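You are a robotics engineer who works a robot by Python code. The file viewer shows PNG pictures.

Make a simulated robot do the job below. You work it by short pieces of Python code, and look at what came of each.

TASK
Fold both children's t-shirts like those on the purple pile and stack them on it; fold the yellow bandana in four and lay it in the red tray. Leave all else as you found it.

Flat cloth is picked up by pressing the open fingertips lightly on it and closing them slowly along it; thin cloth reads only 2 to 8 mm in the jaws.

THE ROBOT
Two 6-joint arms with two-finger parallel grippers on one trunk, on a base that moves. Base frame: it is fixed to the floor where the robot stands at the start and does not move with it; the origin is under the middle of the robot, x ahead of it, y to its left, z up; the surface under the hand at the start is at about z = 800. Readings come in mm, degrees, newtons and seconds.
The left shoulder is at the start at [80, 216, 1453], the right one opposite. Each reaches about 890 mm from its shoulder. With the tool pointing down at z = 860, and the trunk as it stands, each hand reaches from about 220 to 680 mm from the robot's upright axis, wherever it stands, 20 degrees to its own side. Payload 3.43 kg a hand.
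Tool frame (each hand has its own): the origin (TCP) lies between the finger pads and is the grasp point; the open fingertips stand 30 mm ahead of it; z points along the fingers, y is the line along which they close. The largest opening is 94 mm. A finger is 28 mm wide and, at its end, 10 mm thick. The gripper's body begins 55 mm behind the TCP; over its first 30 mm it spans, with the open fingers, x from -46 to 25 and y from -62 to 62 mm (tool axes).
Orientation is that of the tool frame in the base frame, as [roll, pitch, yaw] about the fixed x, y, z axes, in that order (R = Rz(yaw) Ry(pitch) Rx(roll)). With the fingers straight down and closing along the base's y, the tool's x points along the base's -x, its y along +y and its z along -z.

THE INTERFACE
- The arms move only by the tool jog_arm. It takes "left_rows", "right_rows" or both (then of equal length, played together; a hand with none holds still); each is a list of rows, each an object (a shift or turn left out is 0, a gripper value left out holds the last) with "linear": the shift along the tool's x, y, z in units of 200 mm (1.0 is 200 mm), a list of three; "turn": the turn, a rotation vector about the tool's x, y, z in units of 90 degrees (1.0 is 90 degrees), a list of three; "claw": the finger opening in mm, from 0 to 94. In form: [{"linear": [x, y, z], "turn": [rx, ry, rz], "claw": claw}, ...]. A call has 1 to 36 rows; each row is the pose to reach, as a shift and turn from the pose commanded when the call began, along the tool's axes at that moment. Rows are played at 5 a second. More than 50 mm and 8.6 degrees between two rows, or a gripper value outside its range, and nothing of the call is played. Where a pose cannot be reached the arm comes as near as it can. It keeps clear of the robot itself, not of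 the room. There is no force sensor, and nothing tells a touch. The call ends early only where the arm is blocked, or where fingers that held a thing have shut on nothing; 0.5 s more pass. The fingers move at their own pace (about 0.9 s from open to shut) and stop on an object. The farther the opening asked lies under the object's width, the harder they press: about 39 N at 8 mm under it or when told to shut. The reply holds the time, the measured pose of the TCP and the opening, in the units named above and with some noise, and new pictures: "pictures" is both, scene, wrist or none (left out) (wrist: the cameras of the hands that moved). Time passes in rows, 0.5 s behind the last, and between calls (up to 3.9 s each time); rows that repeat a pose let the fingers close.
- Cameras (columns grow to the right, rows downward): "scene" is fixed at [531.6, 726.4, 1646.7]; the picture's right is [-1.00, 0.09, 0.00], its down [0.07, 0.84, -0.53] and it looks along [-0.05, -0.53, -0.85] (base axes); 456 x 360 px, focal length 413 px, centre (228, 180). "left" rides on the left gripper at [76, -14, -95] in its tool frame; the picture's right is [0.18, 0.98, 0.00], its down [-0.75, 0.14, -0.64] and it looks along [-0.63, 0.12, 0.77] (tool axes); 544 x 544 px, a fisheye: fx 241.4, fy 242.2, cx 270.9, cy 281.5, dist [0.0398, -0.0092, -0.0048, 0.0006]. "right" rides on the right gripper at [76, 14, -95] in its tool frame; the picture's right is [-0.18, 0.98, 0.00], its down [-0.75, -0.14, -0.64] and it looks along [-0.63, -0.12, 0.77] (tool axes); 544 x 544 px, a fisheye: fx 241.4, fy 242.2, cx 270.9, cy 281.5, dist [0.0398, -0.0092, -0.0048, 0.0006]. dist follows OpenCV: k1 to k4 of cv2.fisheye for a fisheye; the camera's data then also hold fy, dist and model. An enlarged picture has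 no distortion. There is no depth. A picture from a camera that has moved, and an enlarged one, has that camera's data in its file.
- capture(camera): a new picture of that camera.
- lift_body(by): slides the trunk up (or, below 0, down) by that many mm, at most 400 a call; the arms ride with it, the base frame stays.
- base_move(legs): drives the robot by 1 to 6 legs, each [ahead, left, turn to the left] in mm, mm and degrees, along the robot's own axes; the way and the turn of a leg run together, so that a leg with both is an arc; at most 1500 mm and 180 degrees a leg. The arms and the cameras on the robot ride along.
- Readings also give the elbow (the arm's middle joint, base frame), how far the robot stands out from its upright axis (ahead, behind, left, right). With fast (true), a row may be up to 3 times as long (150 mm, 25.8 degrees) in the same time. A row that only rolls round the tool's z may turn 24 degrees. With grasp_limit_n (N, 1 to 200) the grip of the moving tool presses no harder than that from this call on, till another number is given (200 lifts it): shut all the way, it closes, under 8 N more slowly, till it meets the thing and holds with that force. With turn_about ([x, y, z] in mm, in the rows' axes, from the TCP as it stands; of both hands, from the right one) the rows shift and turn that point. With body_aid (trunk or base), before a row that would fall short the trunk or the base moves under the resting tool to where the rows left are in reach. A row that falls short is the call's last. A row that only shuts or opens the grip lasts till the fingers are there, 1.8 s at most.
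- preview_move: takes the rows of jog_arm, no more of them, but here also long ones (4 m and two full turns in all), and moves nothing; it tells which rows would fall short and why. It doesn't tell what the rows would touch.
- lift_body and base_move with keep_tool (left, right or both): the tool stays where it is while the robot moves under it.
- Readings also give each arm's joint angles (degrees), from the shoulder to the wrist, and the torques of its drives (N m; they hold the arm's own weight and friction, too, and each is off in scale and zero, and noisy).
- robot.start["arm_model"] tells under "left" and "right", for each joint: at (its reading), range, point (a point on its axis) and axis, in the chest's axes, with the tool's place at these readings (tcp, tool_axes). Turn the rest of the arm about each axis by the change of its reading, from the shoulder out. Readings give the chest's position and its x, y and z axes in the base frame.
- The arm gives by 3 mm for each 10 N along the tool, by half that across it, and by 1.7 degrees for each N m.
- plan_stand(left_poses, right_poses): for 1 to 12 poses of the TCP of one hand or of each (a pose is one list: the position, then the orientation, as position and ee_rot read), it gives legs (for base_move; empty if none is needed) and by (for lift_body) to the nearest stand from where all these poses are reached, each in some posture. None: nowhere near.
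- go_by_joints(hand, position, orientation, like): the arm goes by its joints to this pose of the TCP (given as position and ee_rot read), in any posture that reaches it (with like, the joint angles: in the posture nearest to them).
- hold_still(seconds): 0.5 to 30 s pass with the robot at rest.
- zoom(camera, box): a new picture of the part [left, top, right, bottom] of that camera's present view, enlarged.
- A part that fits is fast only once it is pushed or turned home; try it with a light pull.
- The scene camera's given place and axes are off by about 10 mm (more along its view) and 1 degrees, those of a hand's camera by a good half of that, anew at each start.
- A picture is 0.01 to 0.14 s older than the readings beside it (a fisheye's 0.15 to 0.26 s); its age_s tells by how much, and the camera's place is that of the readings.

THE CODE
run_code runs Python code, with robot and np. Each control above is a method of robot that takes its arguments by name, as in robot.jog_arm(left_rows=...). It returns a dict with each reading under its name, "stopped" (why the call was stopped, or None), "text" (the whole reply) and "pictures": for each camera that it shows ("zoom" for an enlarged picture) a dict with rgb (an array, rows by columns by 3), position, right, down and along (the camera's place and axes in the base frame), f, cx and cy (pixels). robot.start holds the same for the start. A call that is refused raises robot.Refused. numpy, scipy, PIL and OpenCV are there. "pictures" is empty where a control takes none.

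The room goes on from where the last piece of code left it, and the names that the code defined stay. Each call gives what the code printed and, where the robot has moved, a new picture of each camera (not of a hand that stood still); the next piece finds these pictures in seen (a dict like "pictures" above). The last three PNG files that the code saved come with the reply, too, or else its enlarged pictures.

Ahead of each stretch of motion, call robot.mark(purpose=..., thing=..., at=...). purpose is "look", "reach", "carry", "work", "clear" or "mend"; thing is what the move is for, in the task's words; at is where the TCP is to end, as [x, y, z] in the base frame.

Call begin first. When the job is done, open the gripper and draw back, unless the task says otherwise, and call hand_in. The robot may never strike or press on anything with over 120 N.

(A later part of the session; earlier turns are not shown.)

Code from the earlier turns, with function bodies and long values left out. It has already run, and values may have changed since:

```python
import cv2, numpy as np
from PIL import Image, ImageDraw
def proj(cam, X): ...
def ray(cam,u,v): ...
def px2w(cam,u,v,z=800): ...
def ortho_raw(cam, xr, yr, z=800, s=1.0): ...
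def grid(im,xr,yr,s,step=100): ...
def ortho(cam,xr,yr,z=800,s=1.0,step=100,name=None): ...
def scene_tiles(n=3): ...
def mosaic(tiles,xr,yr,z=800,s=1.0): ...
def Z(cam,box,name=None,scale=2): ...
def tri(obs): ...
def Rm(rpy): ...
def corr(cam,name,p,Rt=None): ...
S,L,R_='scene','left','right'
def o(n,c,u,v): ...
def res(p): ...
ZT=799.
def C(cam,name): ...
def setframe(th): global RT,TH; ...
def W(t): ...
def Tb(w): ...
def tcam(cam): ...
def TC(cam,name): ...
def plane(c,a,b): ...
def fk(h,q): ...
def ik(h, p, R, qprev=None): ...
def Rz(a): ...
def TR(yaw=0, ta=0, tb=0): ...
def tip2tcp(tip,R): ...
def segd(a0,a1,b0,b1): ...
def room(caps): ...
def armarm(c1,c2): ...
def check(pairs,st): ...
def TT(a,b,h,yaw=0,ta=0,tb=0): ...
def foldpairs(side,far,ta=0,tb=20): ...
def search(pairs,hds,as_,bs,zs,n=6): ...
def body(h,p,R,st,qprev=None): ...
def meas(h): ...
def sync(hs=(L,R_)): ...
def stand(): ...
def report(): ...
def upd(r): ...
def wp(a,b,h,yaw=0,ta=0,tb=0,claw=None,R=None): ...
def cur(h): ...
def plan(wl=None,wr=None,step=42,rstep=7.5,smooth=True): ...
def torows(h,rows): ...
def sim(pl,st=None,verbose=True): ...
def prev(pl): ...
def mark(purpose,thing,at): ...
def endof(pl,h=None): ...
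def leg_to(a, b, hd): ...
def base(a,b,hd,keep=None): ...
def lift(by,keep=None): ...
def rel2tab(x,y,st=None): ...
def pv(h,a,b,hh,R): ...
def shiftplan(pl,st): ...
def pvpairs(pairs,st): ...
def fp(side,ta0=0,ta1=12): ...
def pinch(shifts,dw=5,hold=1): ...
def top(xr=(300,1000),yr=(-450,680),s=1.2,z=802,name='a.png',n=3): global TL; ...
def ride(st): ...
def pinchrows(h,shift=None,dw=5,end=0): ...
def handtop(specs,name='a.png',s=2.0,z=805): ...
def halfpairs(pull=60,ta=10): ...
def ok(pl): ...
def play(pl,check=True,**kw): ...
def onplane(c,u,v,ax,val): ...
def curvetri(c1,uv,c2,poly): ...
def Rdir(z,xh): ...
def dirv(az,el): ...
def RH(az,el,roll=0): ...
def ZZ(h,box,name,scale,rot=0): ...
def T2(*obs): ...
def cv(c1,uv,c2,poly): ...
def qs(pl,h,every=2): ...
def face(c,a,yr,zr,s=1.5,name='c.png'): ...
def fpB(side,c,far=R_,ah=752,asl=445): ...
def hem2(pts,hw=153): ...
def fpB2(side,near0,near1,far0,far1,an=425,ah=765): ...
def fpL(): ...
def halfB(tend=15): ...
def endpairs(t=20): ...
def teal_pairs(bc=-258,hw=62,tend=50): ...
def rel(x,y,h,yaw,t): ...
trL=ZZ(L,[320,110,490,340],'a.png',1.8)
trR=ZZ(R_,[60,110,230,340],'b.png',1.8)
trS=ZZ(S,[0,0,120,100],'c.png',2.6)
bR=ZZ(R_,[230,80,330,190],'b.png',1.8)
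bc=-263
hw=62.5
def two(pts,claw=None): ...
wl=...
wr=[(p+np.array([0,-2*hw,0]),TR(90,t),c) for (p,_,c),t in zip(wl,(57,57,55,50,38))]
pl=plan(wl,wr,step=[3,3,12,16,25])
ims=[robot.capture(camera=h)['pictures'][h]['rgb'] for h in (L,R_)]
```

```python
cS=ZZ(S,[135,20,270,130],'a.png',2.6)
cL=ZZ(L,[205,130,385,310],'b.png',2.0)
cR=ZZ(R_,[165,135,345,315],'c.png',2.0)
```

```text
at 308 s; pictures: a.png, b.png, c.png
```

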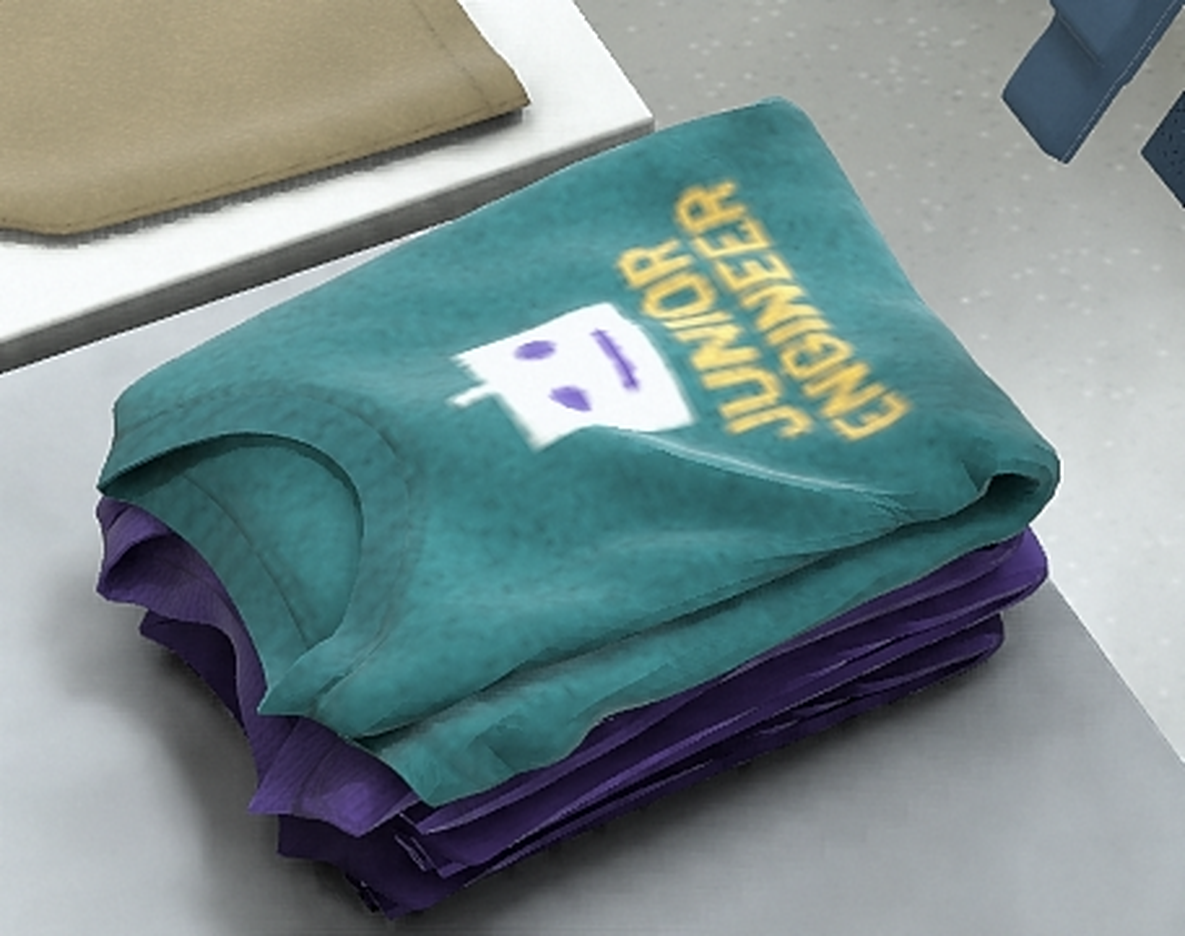

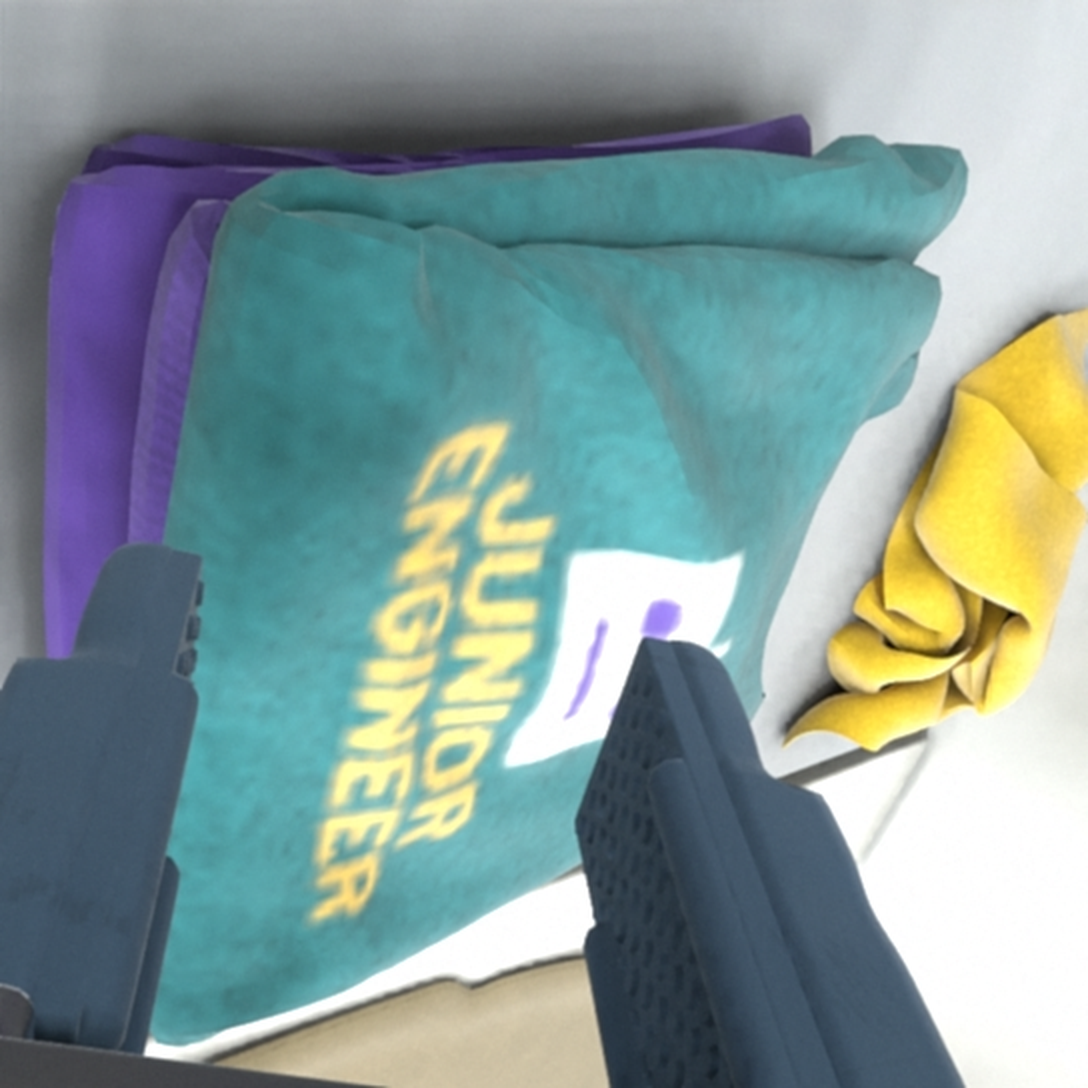

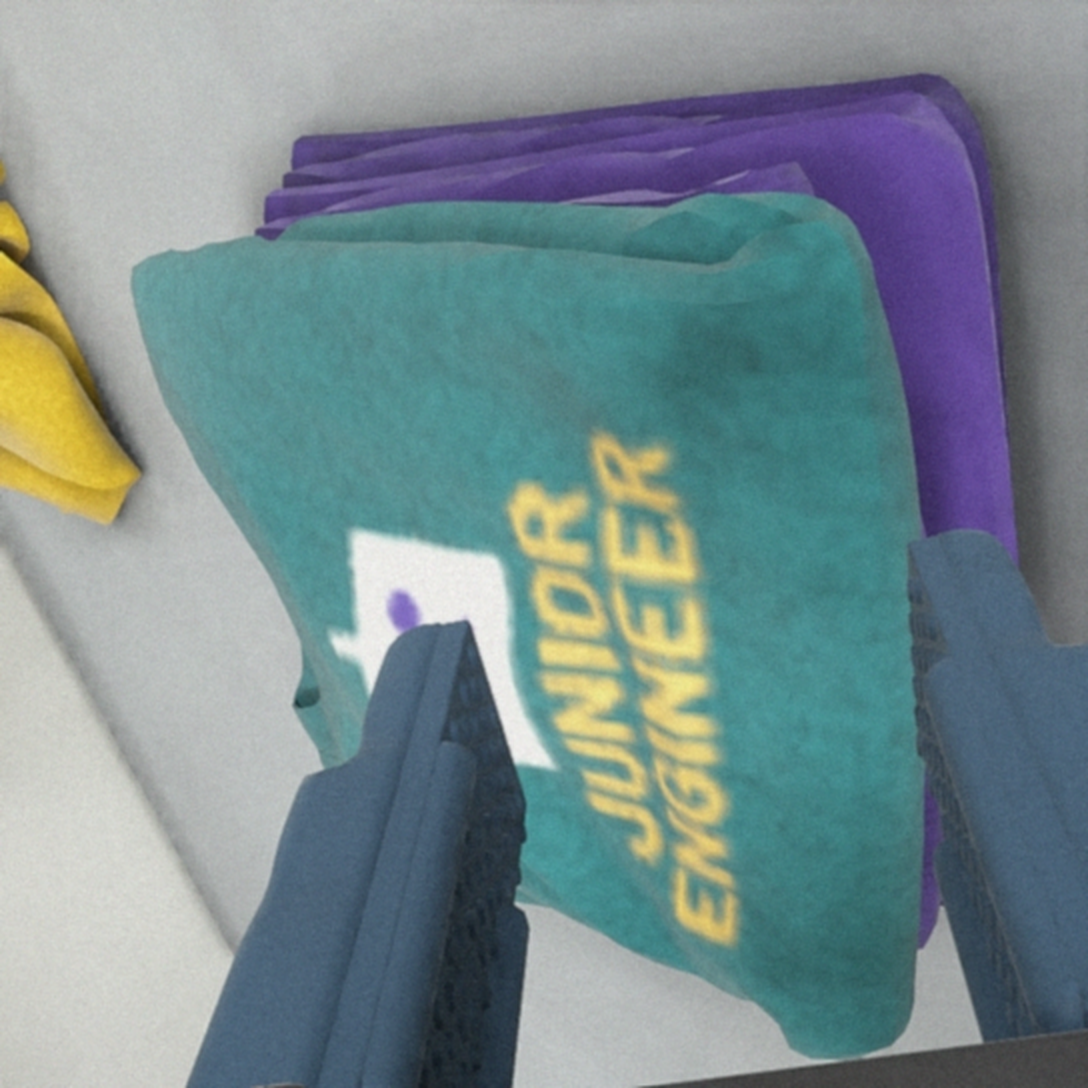

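```python
print('face TL',T2((cS,535,450),(cL,744,552)))
print('face TR',T2((cS,455,357),(cR,352,530)))
print('face BR',T2((cS,612,305),(cR,497,555),(cL,505,766)))
print('face BL',T2((cS,692,422),(cR,555,768),(cL,572,552)))
print('E',T2((cS,910,402),(cR,735,945),(cL,445,440)))
print('R',T2((cS,735,183),(cR,670,450),(cL,312,920)))
print('shoulder L',T2((cS,345,738),(cL,938,280)))
print('shoulder R',T2((cS,115,405),(cR,135,268)))
print('hem L',T2((cS,432,805),(cL,962,152)))
print('fold R',T2((cS,780,98),(cR,835,225),(cL,170,1040)))
print('fold L',T2((cS,1050,455),(cL,240,205)))
print('-- tray')
print('rim FL',T2((trS,712,288),(trL,527,622)))
print('base FL',T2((trS,765,432),(trL,465,608)))
print('shelf FL top',T2((trS,895,503),(trL,487,544)))
for nm,c,u,v,z in (('rim FR',trR,383,410,1205),('rim BR',trR,352,406,1205),('rim BL',trR,650,778,1205),('base FR',trR,500,375,1155),('shelf FR',trR,455,257,1155),('shelf BR',trR,388,340,1155)):
    print(nm,onplane(c,u/c['k'],v/c['k'],0,733 if 'F' in nm[-2] else 945))
print('label',T2((trR,576,636),(trL,322,889)),T2((trR,724,838),(trL,414,768)),T2((trR,764,811),(trL,375,749)))
```

```text
face TL (array([ 490.6, -231.2,  899.5]), array([0.5, 0.5]))
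face TR (array([ 493.3, -290.5,  889.6]), array([2.2, 2.2]))
face BR (array([ 441.7, -290. ,  888. ]), array([2.3, 3.5, 1.5]))
face BL (array([ 441.8, -231.7,  888.9]), array([1.6, 2.8, 1.9]))
E (array([ 385. , -200.1,  898. ]), array([1.8, 2.1, 1.8]))
R (array([ 384.8, -320. ,  889.4]), array([2. , 2.8, 1.3]))
shoulder L (array([ 576.3, -177.5,  872.3]), array([0.9, 0.9]))
shoulder R (array([ 586.5, -344.1,  865.5]), array([2.4, 2.4]))
hem L (array([ 563.5, -147.8,  869.7]), array([0.8, 0.8]))
fold R (array([ 351.3, -355.2,  882.1]), array([2.2, 2. , 2.2]))
fold L (array([ 348.5, -170.3,  884.5]), array([4.3, 4.3]))
-- tray
rim FL (array([ 730.5, -123.7, 1189.7]), array([1.5, 1.5]))
base FL (array([ 730.9, -123.5, 1161.1]), array([0.4, 0.4]))
shelf FL top (array([ 715.2,  -99.4, 1156.8]), array([0.1, 0.1]))
rim FR [ 733. -391. 1194.]
rim BR [ 945. -398. 1194.]
rim BL [ 945. -143. 1187.]
base FR [ 733. -392. 1161.]
shelf FR [ 733. -421. 1154.]
shelf BR [ 945. -419. 1163.]
label (array([ 726.2, -313.9, 1186.4]), array([1., 1.])) (array([ 727.6, -203.5, 1186.3]), array([0.5, 0.5])) (array([ 728.3, -203.2, 1162.8]), array([0.8, 0.8]))
at 308 s; pictures: none, as the robot has not moved
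```

```python
bc=-260;hw=56
pp=[(TT(a,bc+hw,z-ZT,-90,t),TT(a,bc-hw,z-ZT,90,t)) for a,z,t in ((400,925,0),(400,864,0),(460,925,0),(520,925,0),(520,864,0))]
for z in (1400,1440,1474): print(z,[check([p],(-116,-238,-1,z))[0] for p in pp])
# base footprint from the scene picture
sc=TC(robot.capture(camera=S)['pictures'][S],S)
im=robot.zoom(camera=S,box=[260,70,440,240])['pictures']['zoom']; cB=TC(im,S); cB['k']=2.6
Image.fromarray(im['rgb']).resize((int(im['rgb'].shape[1]*2.6),int(im['rgb'].shape[0]*2.6)),Image.LANCZOS).save('a.png')
print(robot.start['text'][:1500])
```

```text
1400 [np.float64(2.1), np.float64(12.3), np.float64(7.4), np.float64(15.3), np.float64(25.3)]
1440 [np.float64(8.7), np.float64(19.4), np.float64(14.0), np.float64(22.5), np.float64(6.0)]
1474 [np.float64(14.6), np.float64(25.7), np.float64(20.0), np.float64(19.2), np.float64(-11.9)]
t: 0.0
left_position: [462.2, 377.5, 1000.4]
left_ee_rot: [180.0, 0.0, -180.0]
left_opening: 94.1
left_joint angles: [23.0, 11.9, 0.0, 102.8, 0.0, -114.8, -22.9]
left_joint torques: [-2.06, 17.09, -0.93, 5.17, 0.01, 0.08, -0.11]
left_elbow: [182.0, 259.0, 1106.0]
right_position: [446.6, -113.5, 940.7]
right_ee_rot: [-179.9, 0.1, 179.9]
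right_opening: 94.1
right_joint angles: [-15.6, 4.4, 0.0, 101.5, -0.1, -105.8, 15.7]
right_joint torques: [-0.68, 10.33, -0.06, 8.9, 0.16, -0.06, 0.13]
right_elbow: [142.0, -198.0, 1095.0]
trunk travel left (down, up): [-785.0, 55.0]
robot x, y, heading: [-4.5, 1.5, -0.1]
stands out: [510.0, 330.0, 440.0, 300.0]
chest position: [0.3, 0.1, 1453.1]
chest axes: [[1.0, 0.0, -0.0002], [0.0, 1.0, -0.0001], [0.0002, 0.0001, 1.0]]
at 308 s; pictures: a.png
```

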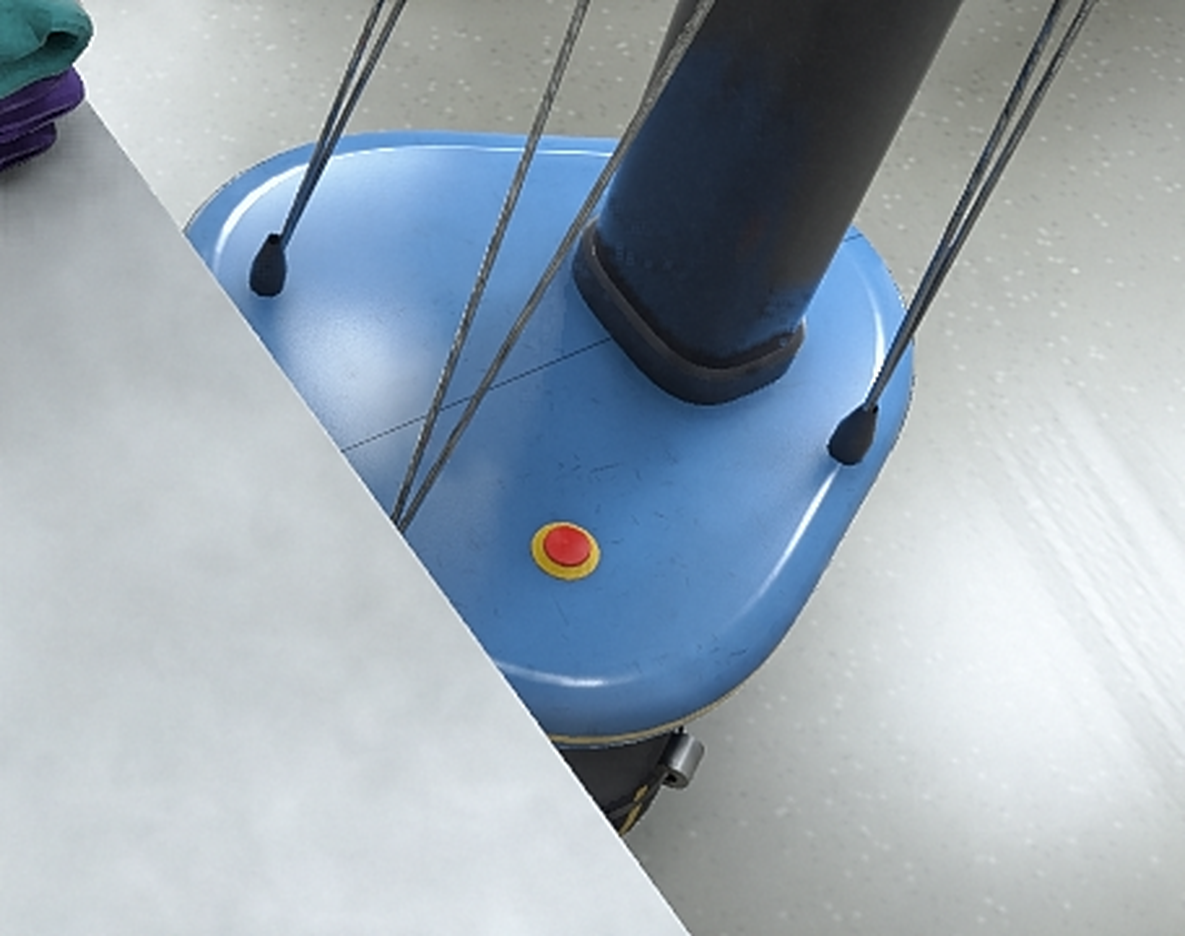

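```python
mark('reach','teal t-shirt, pat flat',tip2tcp([400,-204,880],TR(-90,0)))
lift(-38)
def two(pts,claw=None):
    return [wp(a,bc+hw,z-ZT,-90,t,claw=claw) for a,z,t in pts],[wp(a,bc-hw,z-ZT,90,t,claw=claw) for a,z,t in pts]
wl,wr=two([(375,935,15),(402,912,0),(402,880,0),(402,868,0)],claw=58)
pl=plan(wl,wr,step=[35,25,16,6]); sim(pl)
mark('work','teal t-shirt, pat flat',endof(pl,L))
play(pl); report()
```

```text
10 rows {'reach': (10.5, 'right', 5, 'j6'), 'room': (166, 'right', 9, 'table/3'), 'arms': (22, 3), 'dq': (10.5, 'right', 5)}
t 311.2 stand [-1.1700e+02 -2.3800e+02 -1.0000e+00  1.4365e+03] stopped None
  left tip [ 401.7 -204.5  868.8] err [-0.4 -0.5  0.8] ang 0.2 open 58.2 q [-22.0, 18.0, 0.0, 78.0, 0.0, -96.0, -67.0] tq [-1.72, 17.46, -1.01, 4.83, -0.01, 0.01, -0.14]
  right tip [ 401.5 -316.7  868.3] err [-0.4 -0.7  0.3] ang 0.2 open 58.0 q [-18.0, 18.0, 0.0, 79.0, 0.0, -97.0, -72.0] tq [-0.72, 12.71, -0.42, 8.15, 0.16, -0.25, 0.2]
at 311 s; pictures: scene, right, left
```

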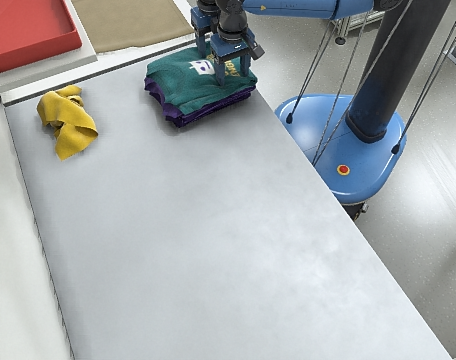

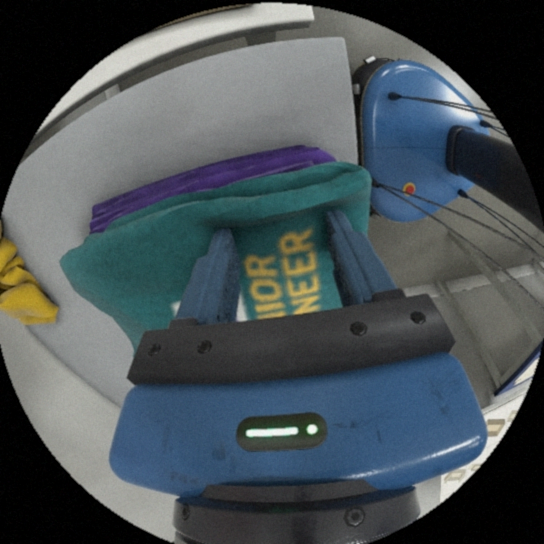

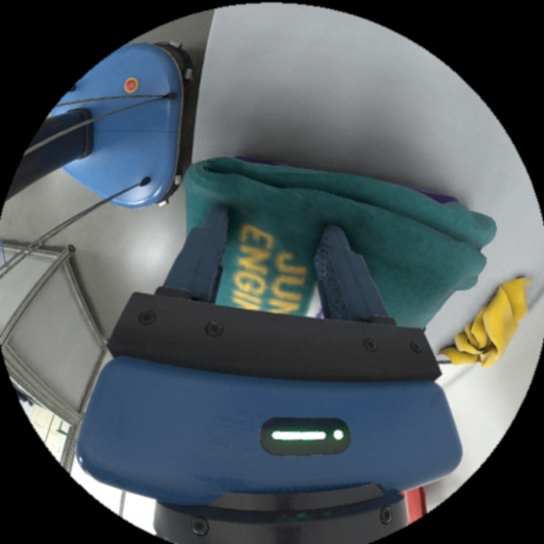

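```python
wl,wr=two([(402,858,0)])
pl=plan(wl,wr,step=5); play(pl); report()
wl,wr=two([(402,885,0),(415,918,0),(490,925,0),(512,912,0),(512,880,0),(512,862,0)],claw=58)
pl=plan(wl,wr,step=[14,30,40,20,16,7]); sim(pl)
mark('work','teal t-shirt, pat flat',endof(pl,L))
play(pl); report()
```

```text
t 312.0 stand [-1.1830e+02 -2.3790e+02 -1.0000e+00  1.4367e+03] stopped None
  left tip [ 401.9 -204.9  862. ] err [-0.3 -0.9  4. ] ang 0.5 open 58.2 q [-22.0, 19.0, 0.0, 76.0, -0.0, -95.0, -67.0] tq [-1.78, 13.84, -0.74, 3.37, 0.04, -0.01, -0.16]
  right tip [ 401.7 -316.3  861.1] err [-0.3 -0.3  3.1] ang 0.1 open 58.0 q [-18.0, 18.0, 0.0, 78.0, -0.0, -96.0, -72.0] tq [-0.91, 10.34, 0.22, 6.2, 0.22, -0.2, 0.2]
13 rows {'reach': (10.7, 'right', 3, 'j6'), 'room': (158, 'right', 8, 'shelf/3'), 'arms': (22, 0), 'dq': (11.4, 'left', 5)}
t 315.4 stand [-1.1760e+02 -2.3770e+02 -1.0000e+00  1.4366e+03] stopped None
  left tip [ 512.  -204.2  863.8] err [-0.  -0.1  1.8] ang 0.1 open 58.2 q [-17.0, 42.0, 0.0, 38.0, 0.0, -80.0, -72.0] tq [-1.51, 23.48, -1.15, 3.56, -0.02, 0.02, -0.17]
  right tip [ 511.8 -316.2  863.2] err [-0.1 -0.2  1.2] ang 0.2 open 57.8 q [-15.0, 40.0, 0.0, 40.0, 0.0, -81.0, -76.0] tq [0.28, 16.59, -0.34, 6.92, 0.07, -0.29, 0.15]
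at 315 s; pictures: scene, right, left
```

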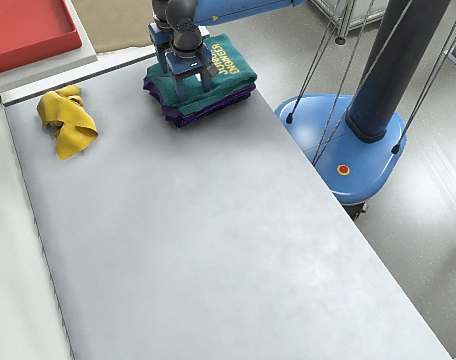

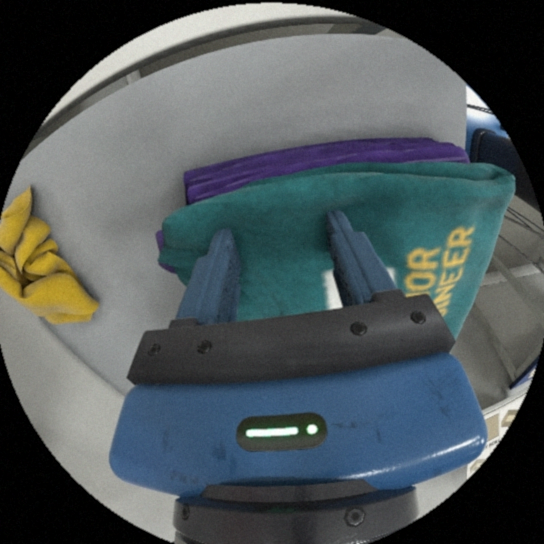

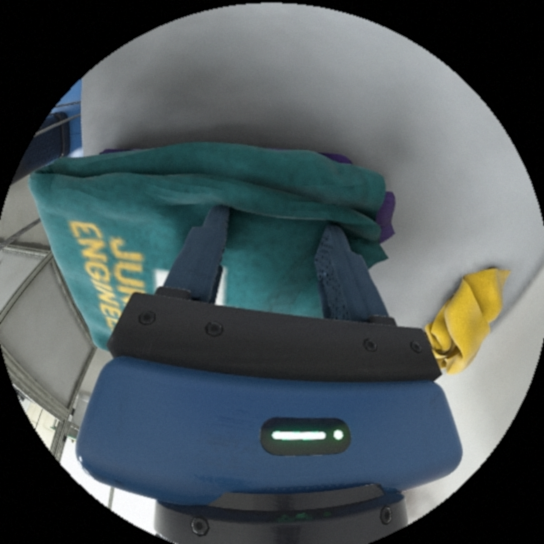

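```python
bL=ZZ(L,[415,255,530,385],'a.png',2.0)
bR2=ZZ(R_,[0,175,120,335],'b.png',2.0)
bS=ZZ(S,[20,75,120,170],'c.png',2.4)
```

```text
at 315 s; pictures: a.png, b.png, c.png
```

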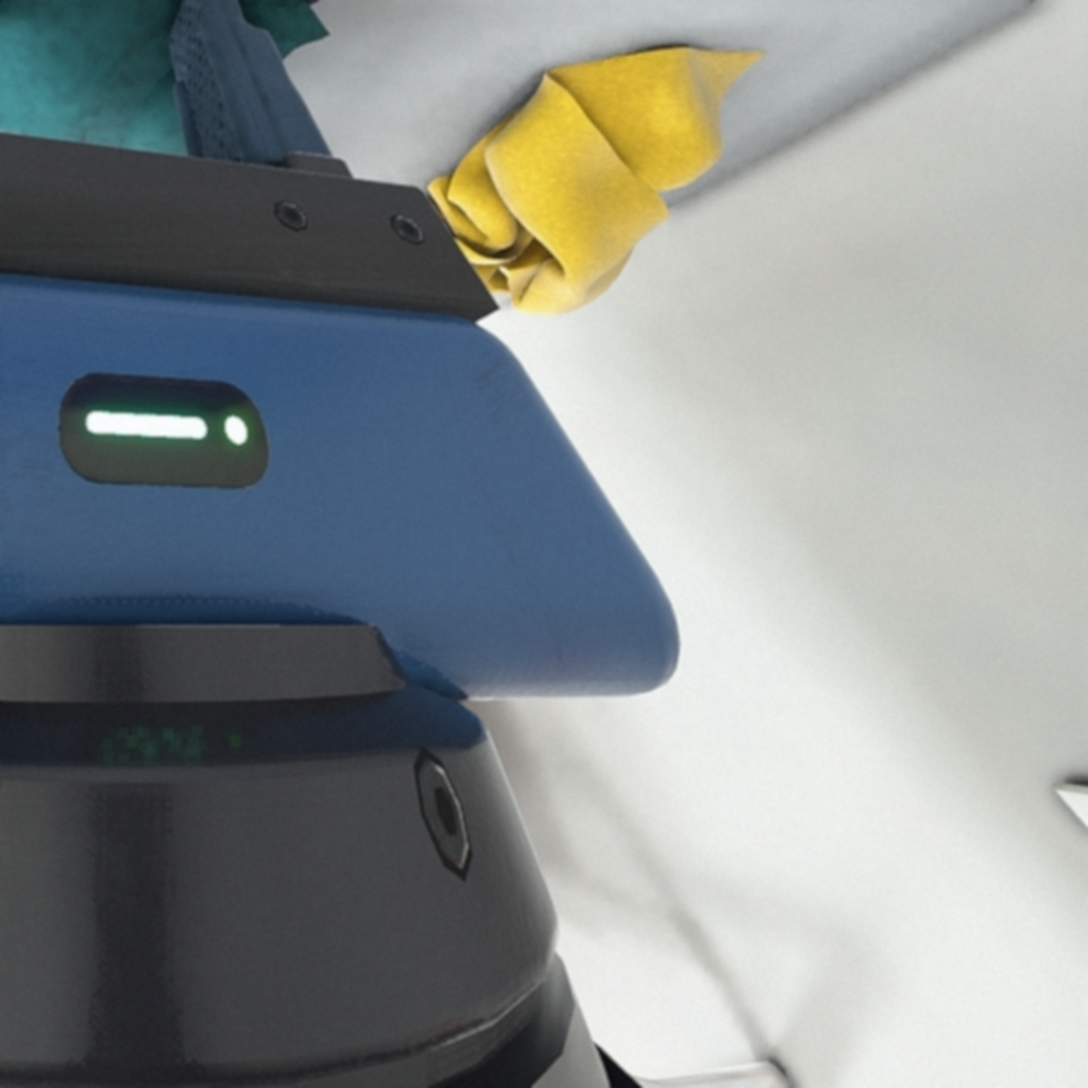

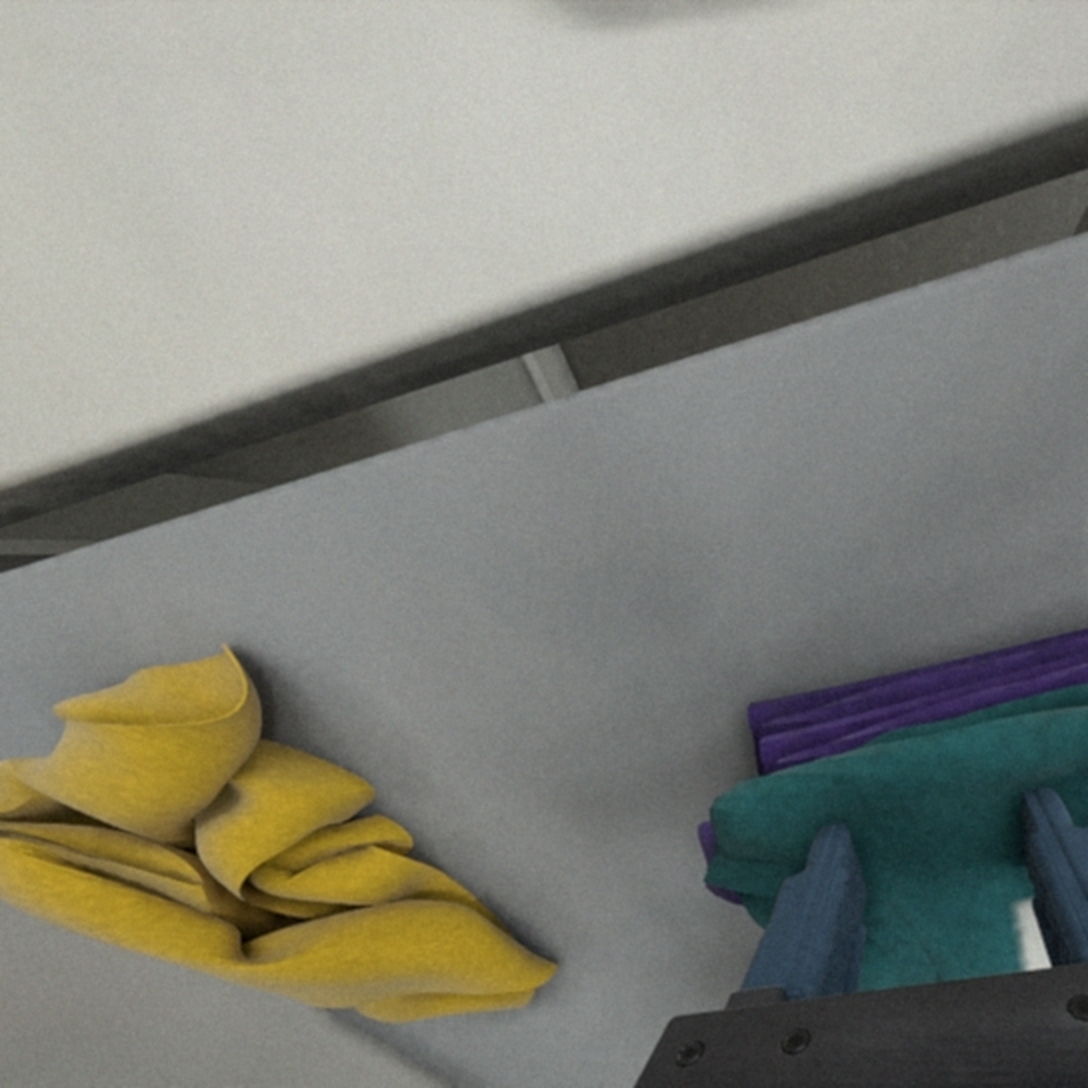

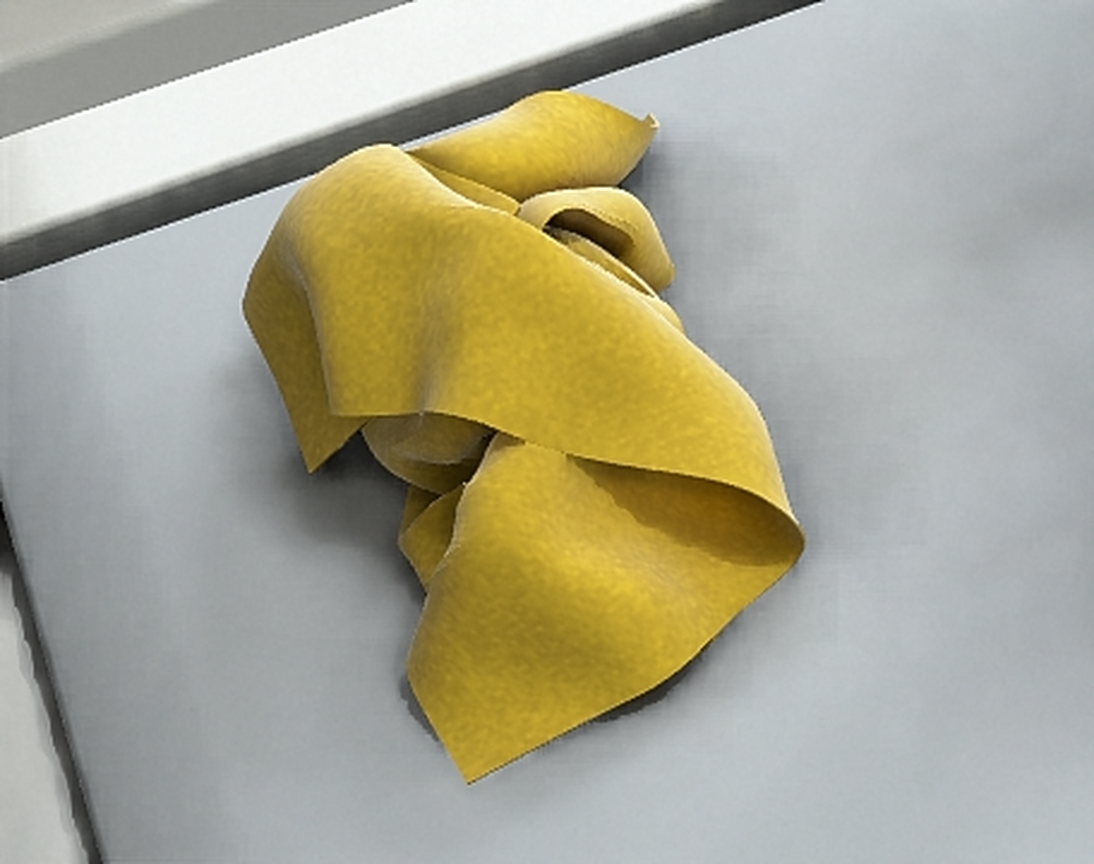

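```python
P={}
P['C1']=T2((bS,468,783),(bL,764,53))
P['e1']=T2((bS,680,672),(bL,670,47))
P['turn']=T2((bS,803,540),(bL,548,73),(bR2,557,968))
P['kink']=T2((bS,330,415),(bL,668,212))
P['mid']=cv(bS,(570,452),bL,[(548,73),(580,110),(610,145),(640,180),(668,212)])
P['side']=T2((bS,408,672),(bL,720,105))
P['C3']=T2((bS,653,116),(bR2,226,645),(bR,618,166))
P['hump']=T2((bS,385,146),(bR,300,430))
for k,v in P.items(): print(k,v)
print('tip2',onplane(bS,310/2.4,472/2.4,2,803),onplane(bS,243/2.4,305/2.4,2,830))
top((720,940),(-460,-160),4,805,'a.png',n=5)
```

```text
C1 (array([ 872.2, -208.7,  795.3]), array([0.6, 0.6]))
e1 (array([ 809.8, -212.6,  801.9]), array([0.2, 0.2]))
turn (array([ 766.6, -240.5,  802.1]), array([0.7, 1.8, 2. ]))
kink (array([ 867.4, -298.8,  840.4]), array([5.9, 5.9]))
mid (array([ 813.2, -268.1,  837.2]), np.float64(0.1))
side (array([ 875.5, -241.4,  804. ]), array([2.1, 2.1]))
C3 (array([ 760.4, -417.8,  805.5]), array([4.5, 0.9, 4.1]))
hump (array([ 831.8, -380.9,  864. ]), array([7., 7.]))
tip2 [ 883. -326.  803.] [ 881. -368.  830.]
at 315 s; pictures: a.png
```

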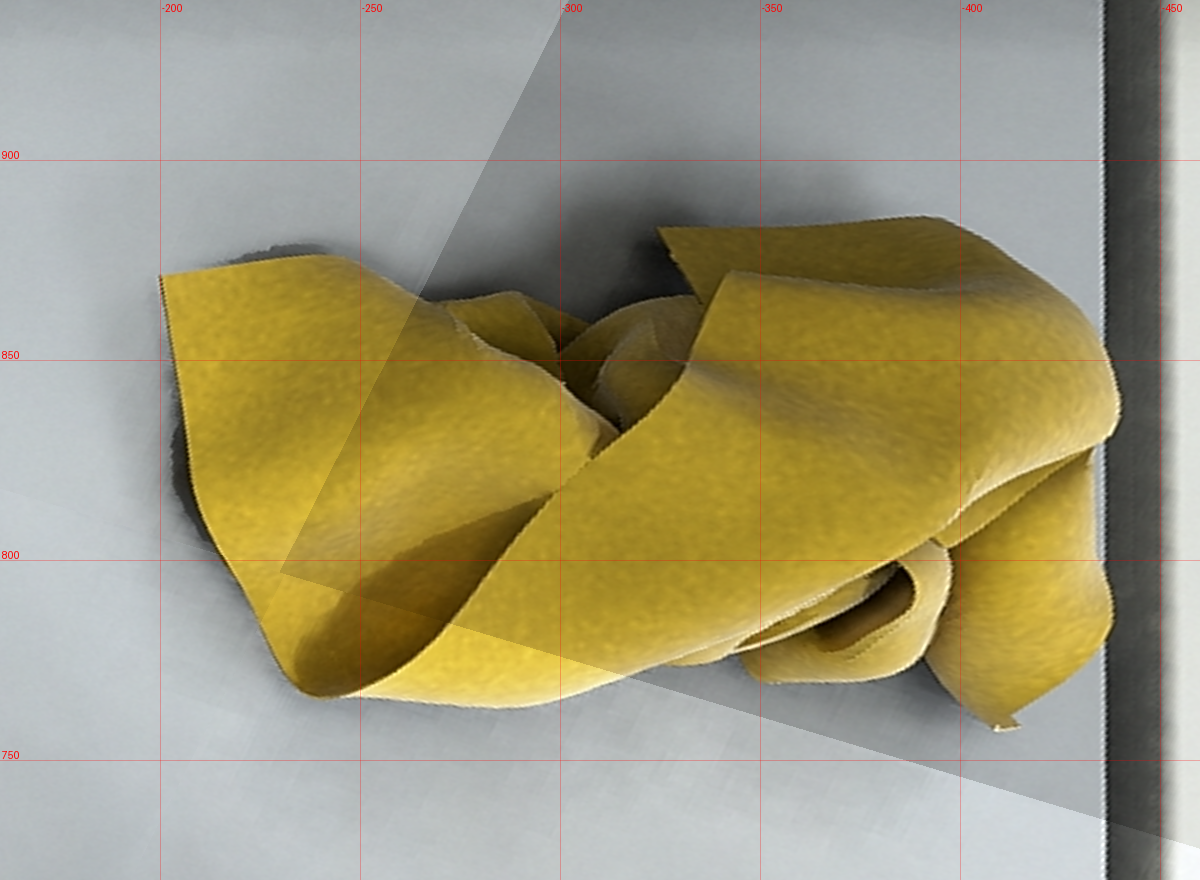

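```python
s0=np.array([-116,-238]); 
for nm,u,v in (('anchorFR',268,292),('anchorRear',848,460),('colbase',705,402),('rimRear',912,370),('rimRightFront',300,145),('rimLeft',590,742),('wheelL',685,770)):
    print(nm,[ (onplane(cB,u/2.6,v/2.6,2,z)[:2]-s0).tolist() for z in (100,200,250,300)])
# wire lines in the picture -> planes; intersect with vertical plane through anchor and the column
for nm,pts in (('FR',((278,245),(380,0))),('FLa',((398,525),(580,0))),('FLb',((405,528),(710,0)))):
    for z in (500,800,1000): print(nm,z,[(onplane(cB,u/2.6,v/2.6,2,z)[:2]-s0).tolist() for u,v in pts])
def leanR(yaw,t): return Rz(yaw)@TR(0,t)
def one(h,poses,st):
    mr=mw=1e9; ww=''
    for p_,R in poses:
        q,m,c,det=body(h,p_,R,st); v,n=room(c); mr=min(mr,m)
        if v<mw: mw,ww=v,n
    return round(mr,1),round(mw),ww
for t in (0,10,20,30):
    R=leanR(-41,t); poses=[(tip2tcp([854,-225,800],R),R),(tip2tcp([840,-210,850],R),R)]
    for st in [(100,-60,-35,1300),(100,-60,-35,1345),(100,-60,-35,1400),(120,-80,-20,1300),(120,-80,-20,1345),(60,0,-35,1345)]:
        print(t,st,one(L,poses,st))
```

```text
anchorFR [[56.0, -265.0], [109.0, -201.0], [136.0, -169.0], [163.0, -137.0]]
anchorRear [[-278.0, 102.0], [-203.0, 142.0], [-165.0, 162.0], [-128.0, 182.0]]
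colbase [[-209.0, 1.0], [-138.0, 47.0], [-103.0, 71.0], [-68.0, 94.0]]
rimRear [[-384.0, 52.0], [-303.0, 96.0], [-262.0, 117.0], [-221.0, 139.0]]
rimRightFront [[-57.0, -397.0], [3.0, -324.0], [34.0, -288.0], [64.0, -252.0]]
rimLeft [[64.0, 222.0], [117.0, 254.0], [143.0, 271.0], [170.0, 287.0]]
wheelL [[14.0, 274.0], [70.0, 303.0], [98.0, 318.0], [126.0, 332.0]]
FR 500 [[243.0, -39.0], [65.0, -196.0]]
FR 800 [[409.0, 161.0], [278.0, 45.0]]
FR 1000 [[520.0, 295.0], [420.0, 207.0]]
FLa 500 [[292.0, 179.0], [-60.0, -133.0]]
FLa 800 [[445.0, 322.0], [186.0, 92.0]]
FLa 1000 [[548.0, 417.0], [350.0, 242.0]]
FLb 500 [[289.0, 183.0], [-141.0, -92.0]]
FLb 800 [[443.0, 325.0], [127.0, 122.0]]
FLb 1000 [[546.0, 419.0], [305.0, 265.0]]
0 (100, -60, -35, 1300) (np.float64(-10.9), -3, 'shelf/2')
0 (100, -60, -35, 1345) (np.float64(-29.4), -19, 'shelf/2')
0 (100, -60, -35, 1400) (np.float64(-55.1), -40, 'shelf/2')
0 (120, -80, -20, 1300) (np.float64(-38.2), -28, 'shelf/2')
0 (120, -80, -20, 1345) (np.float64(-56.0), -35, 'shelf/2')
0 (60, 0, -35, 1345) (np.float64(-87.6), -40, 'shelf/2')
10 (100, -60, -35, 1300) (np.float64(21.7), 11, 'shelf/3')
10 (100, -60, -35, 1345) (np.float64(4.4), 11, 'shelf/2')
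10 (100, -60, -35, 1400) (np.float64(-22.8), -13, 'shelf/2')
10 (120, -80, -20, 1300) (np.float64(-2.7), 11, 'shelf/3')
10 (120, -80, -20, 1345) (np.float64(-21.7), -2, 'shelf/2')
10 (60, 0, -35, 1345) (np.float64(-52.6), -30, 'shelf/2')
20 (100, -60, -35, 1300) (np.float64(27.5), 22, 'shelf/3')
20 (100, -60, -35, 1345) (np.float64(32.8), 22, 'shelf/3')
20 (100, -60, -35, 1400) (np.float64(3.6), 17, 'shelf/2')
20 (120, -80, -20, 1300) (np.float64(28.0), 22, 'shelf/3')
20 (120, -80, -20, 1345) (np.float64(7.5), 22, 'shelf/3')
20 (60, 0, -35, 1345) (np.float64(-22.6), 13, 'shelf/2')
30 (100, -60, -35, 1300) (np.float64(35.7), 39, 'shelf/3')
30 (100, -60, -35, 1345) (np.float64(43.2), 39, 'shelf/3')
30 (100, -60, -35, 1400) (np.float64(22.5), 36, 'shelf/2')
30 (120, -80, -20, 1300) (np.float64(39.1), 39, 'shelf/3')
30 (120, -80, -20, 1345) (np.float64(29.8), 39, 'shelf/3')
30 (60, 0, -35, 1345) (np.float64(0.8), 38, 'shelf/2')
at 315 s; pictures: none, as the robot has not moved
```

```python
stB=(80,-50,-33,1436)
Rp=leanR(-41,35)
print(one(L,[(tip2tcp([863,-233,805],Rp),Rp),(tip2tcp([700,-85,900],Rp),Rp)],stB))
def tostand(p_,R,stf):
    # pose at stand stf -> same robot-relative pose at the present stand
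    s=stand(); Rr=Rz(s[2]-stf[2]); return Rr@(np.array(p_,float)-np.array([stf[0],stf[1],stf[3]]))+np.array([s[0],s[1],s[3]]),Rr@R
pL,RL=tostand([715,-100,905],Rp,stB); print(pL)
wl=[wp(512,-204,905-ZT,-90,0),wp(500,-160,945-ZT,-70,10),(pL+np.array([0,0,0]),RL,30)]
wr=[wp(512,-316,905-ZT,90,0),wp(480,-330,945-ZT,85,5),wp(400,-380,965-ZT,70,12,claw=34)]
pl=plan(wl,wr,step=[18,35,35]); sim(pl)
mark('clear','teal t-shirt',endof(pl,L))
play(pl); report()
top((300,650),(-450,-100),2.6,878,'b.png')
cS=ZZ(S,[135,20,270,130],'a.png',2.6)
```

```text
(np.float64(-22.4), 32, 'shelf/2')
[447.46707149  56.21595212 905.6       ]
15 rows {'reach': (10.0, 'right', 12, 'j6'), 'room': (158, 'right', 2, 'shelf/3'), 'arms': (22, 0), 'dq': (10.6, 'left', 3)}
t 319.0 stand [-1.1590e+02 -2.3800e+02 -1.0000e+00  1.4365e+03] stopped None
  left tip [447.3  56.5 905.3] err [-0.1  0.3 -0.3] ang 0.2 open 30.2 q [17.0, 1.0, 0.0, 100.0, 15.0, -69.0, -26.0] tq [-1.71, 14.09, -1.26, 5.93, 0.18, 0.85, -0.14]
  right tip [ 399.6 -380.6  964.5] err [-0.3 -0.5 -0.4] ang 0.6 open 33.8 q [-12.0, 10.0, 0.0, 107.0, -2.0, -105.0, -60.0] tq [-0.58, 12.32, -0.15, 8.45, 0.08, 0.07, 0.08]
at 319 s; pictures: scene, right, left, b.png, a.png
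```

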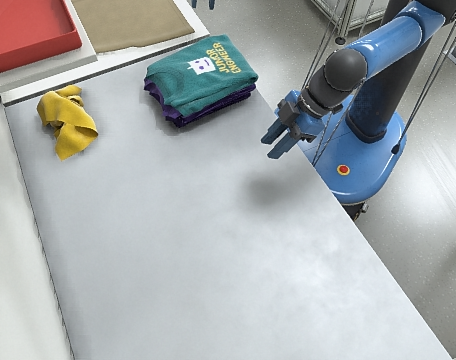

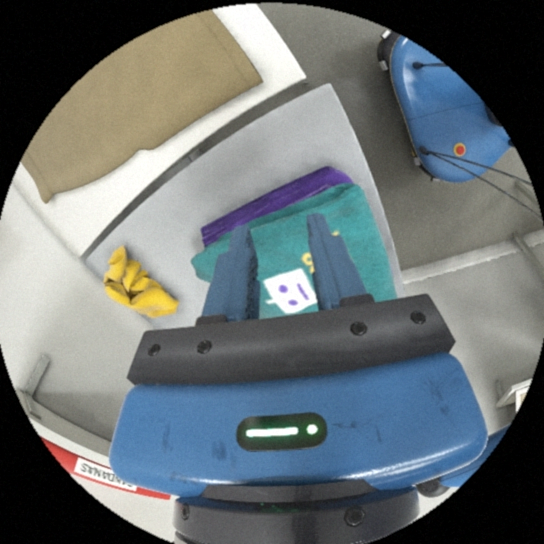

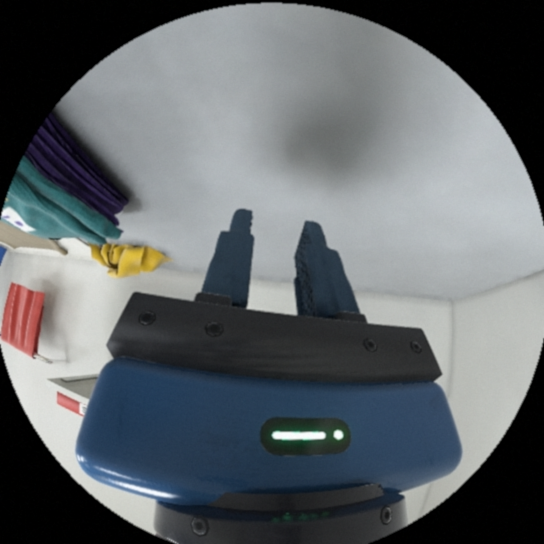

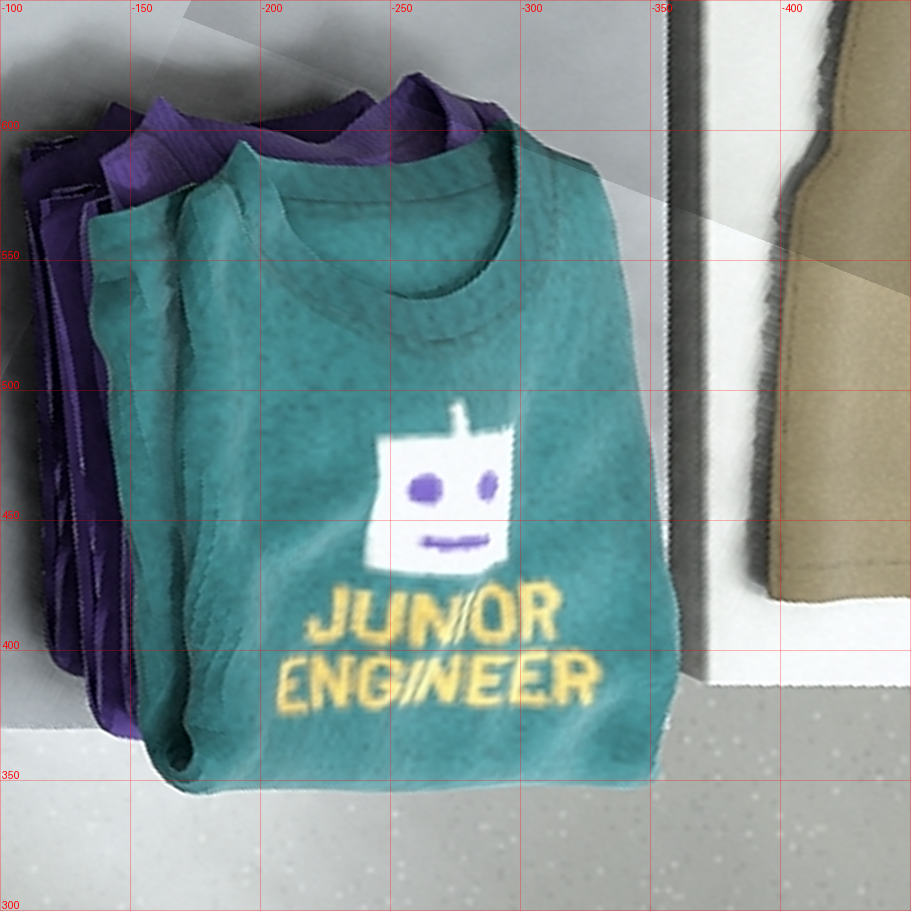

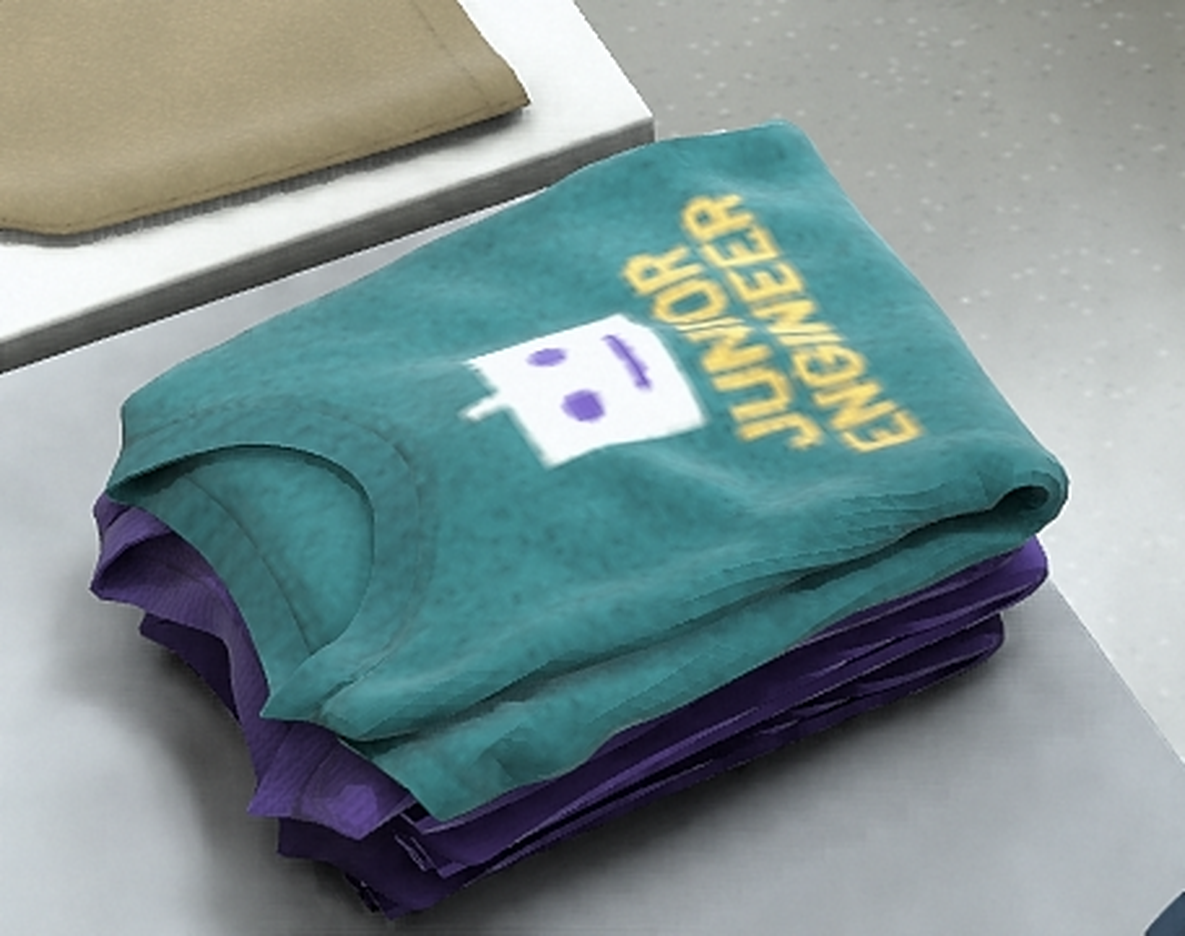

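```python
mark('reach','yellow bandana',tip2tcp([720,-110,860],Rp))
r=base(95,-62,-35); print(r['stopped']); report()
st=stand()
for z in (1436,1400,1376,1350): print(z,one(L,[(tip2tcp([863,-233,805],Rp),Rp)],(st[0],st[1],st[2],z)))
```

```text
None
t 321.5 stand [  91.4  -58.5  -34.7 1436.4] stopped None
  left tip [ 722.5 -125.5  904.5] err [0. 0. 0.] ang 0.0 open 30.2 q [17.0, 1.0, 0.0, 100.0, 15.0, -69.0, -27.0] tq [-1.31, 13.62, -0.77, 5.62, 0.3, 0.94, -0.2]
  right tip [ 441.1 -463.   964.3] err [0. 0. 0.] ang 0.0 open 33.8 q [-12.0, 10.0, 0.0, 107.0, -2.0, -105.0, -60.0] tq [-0.48, 12.54, 0.25, 8.45, 0.08, 0.2, 0.21]
1436 (np.float64(-7.1), 33, 'shelf/2')
1400 (np.float64(15.3), 64, 'shelf/2')
1376 (np.float64(29.5), 75, 'table/3')
1350 (np.float64(44.3), 75, 'table/3')
at 322 s; pictures: scene, right, left
```

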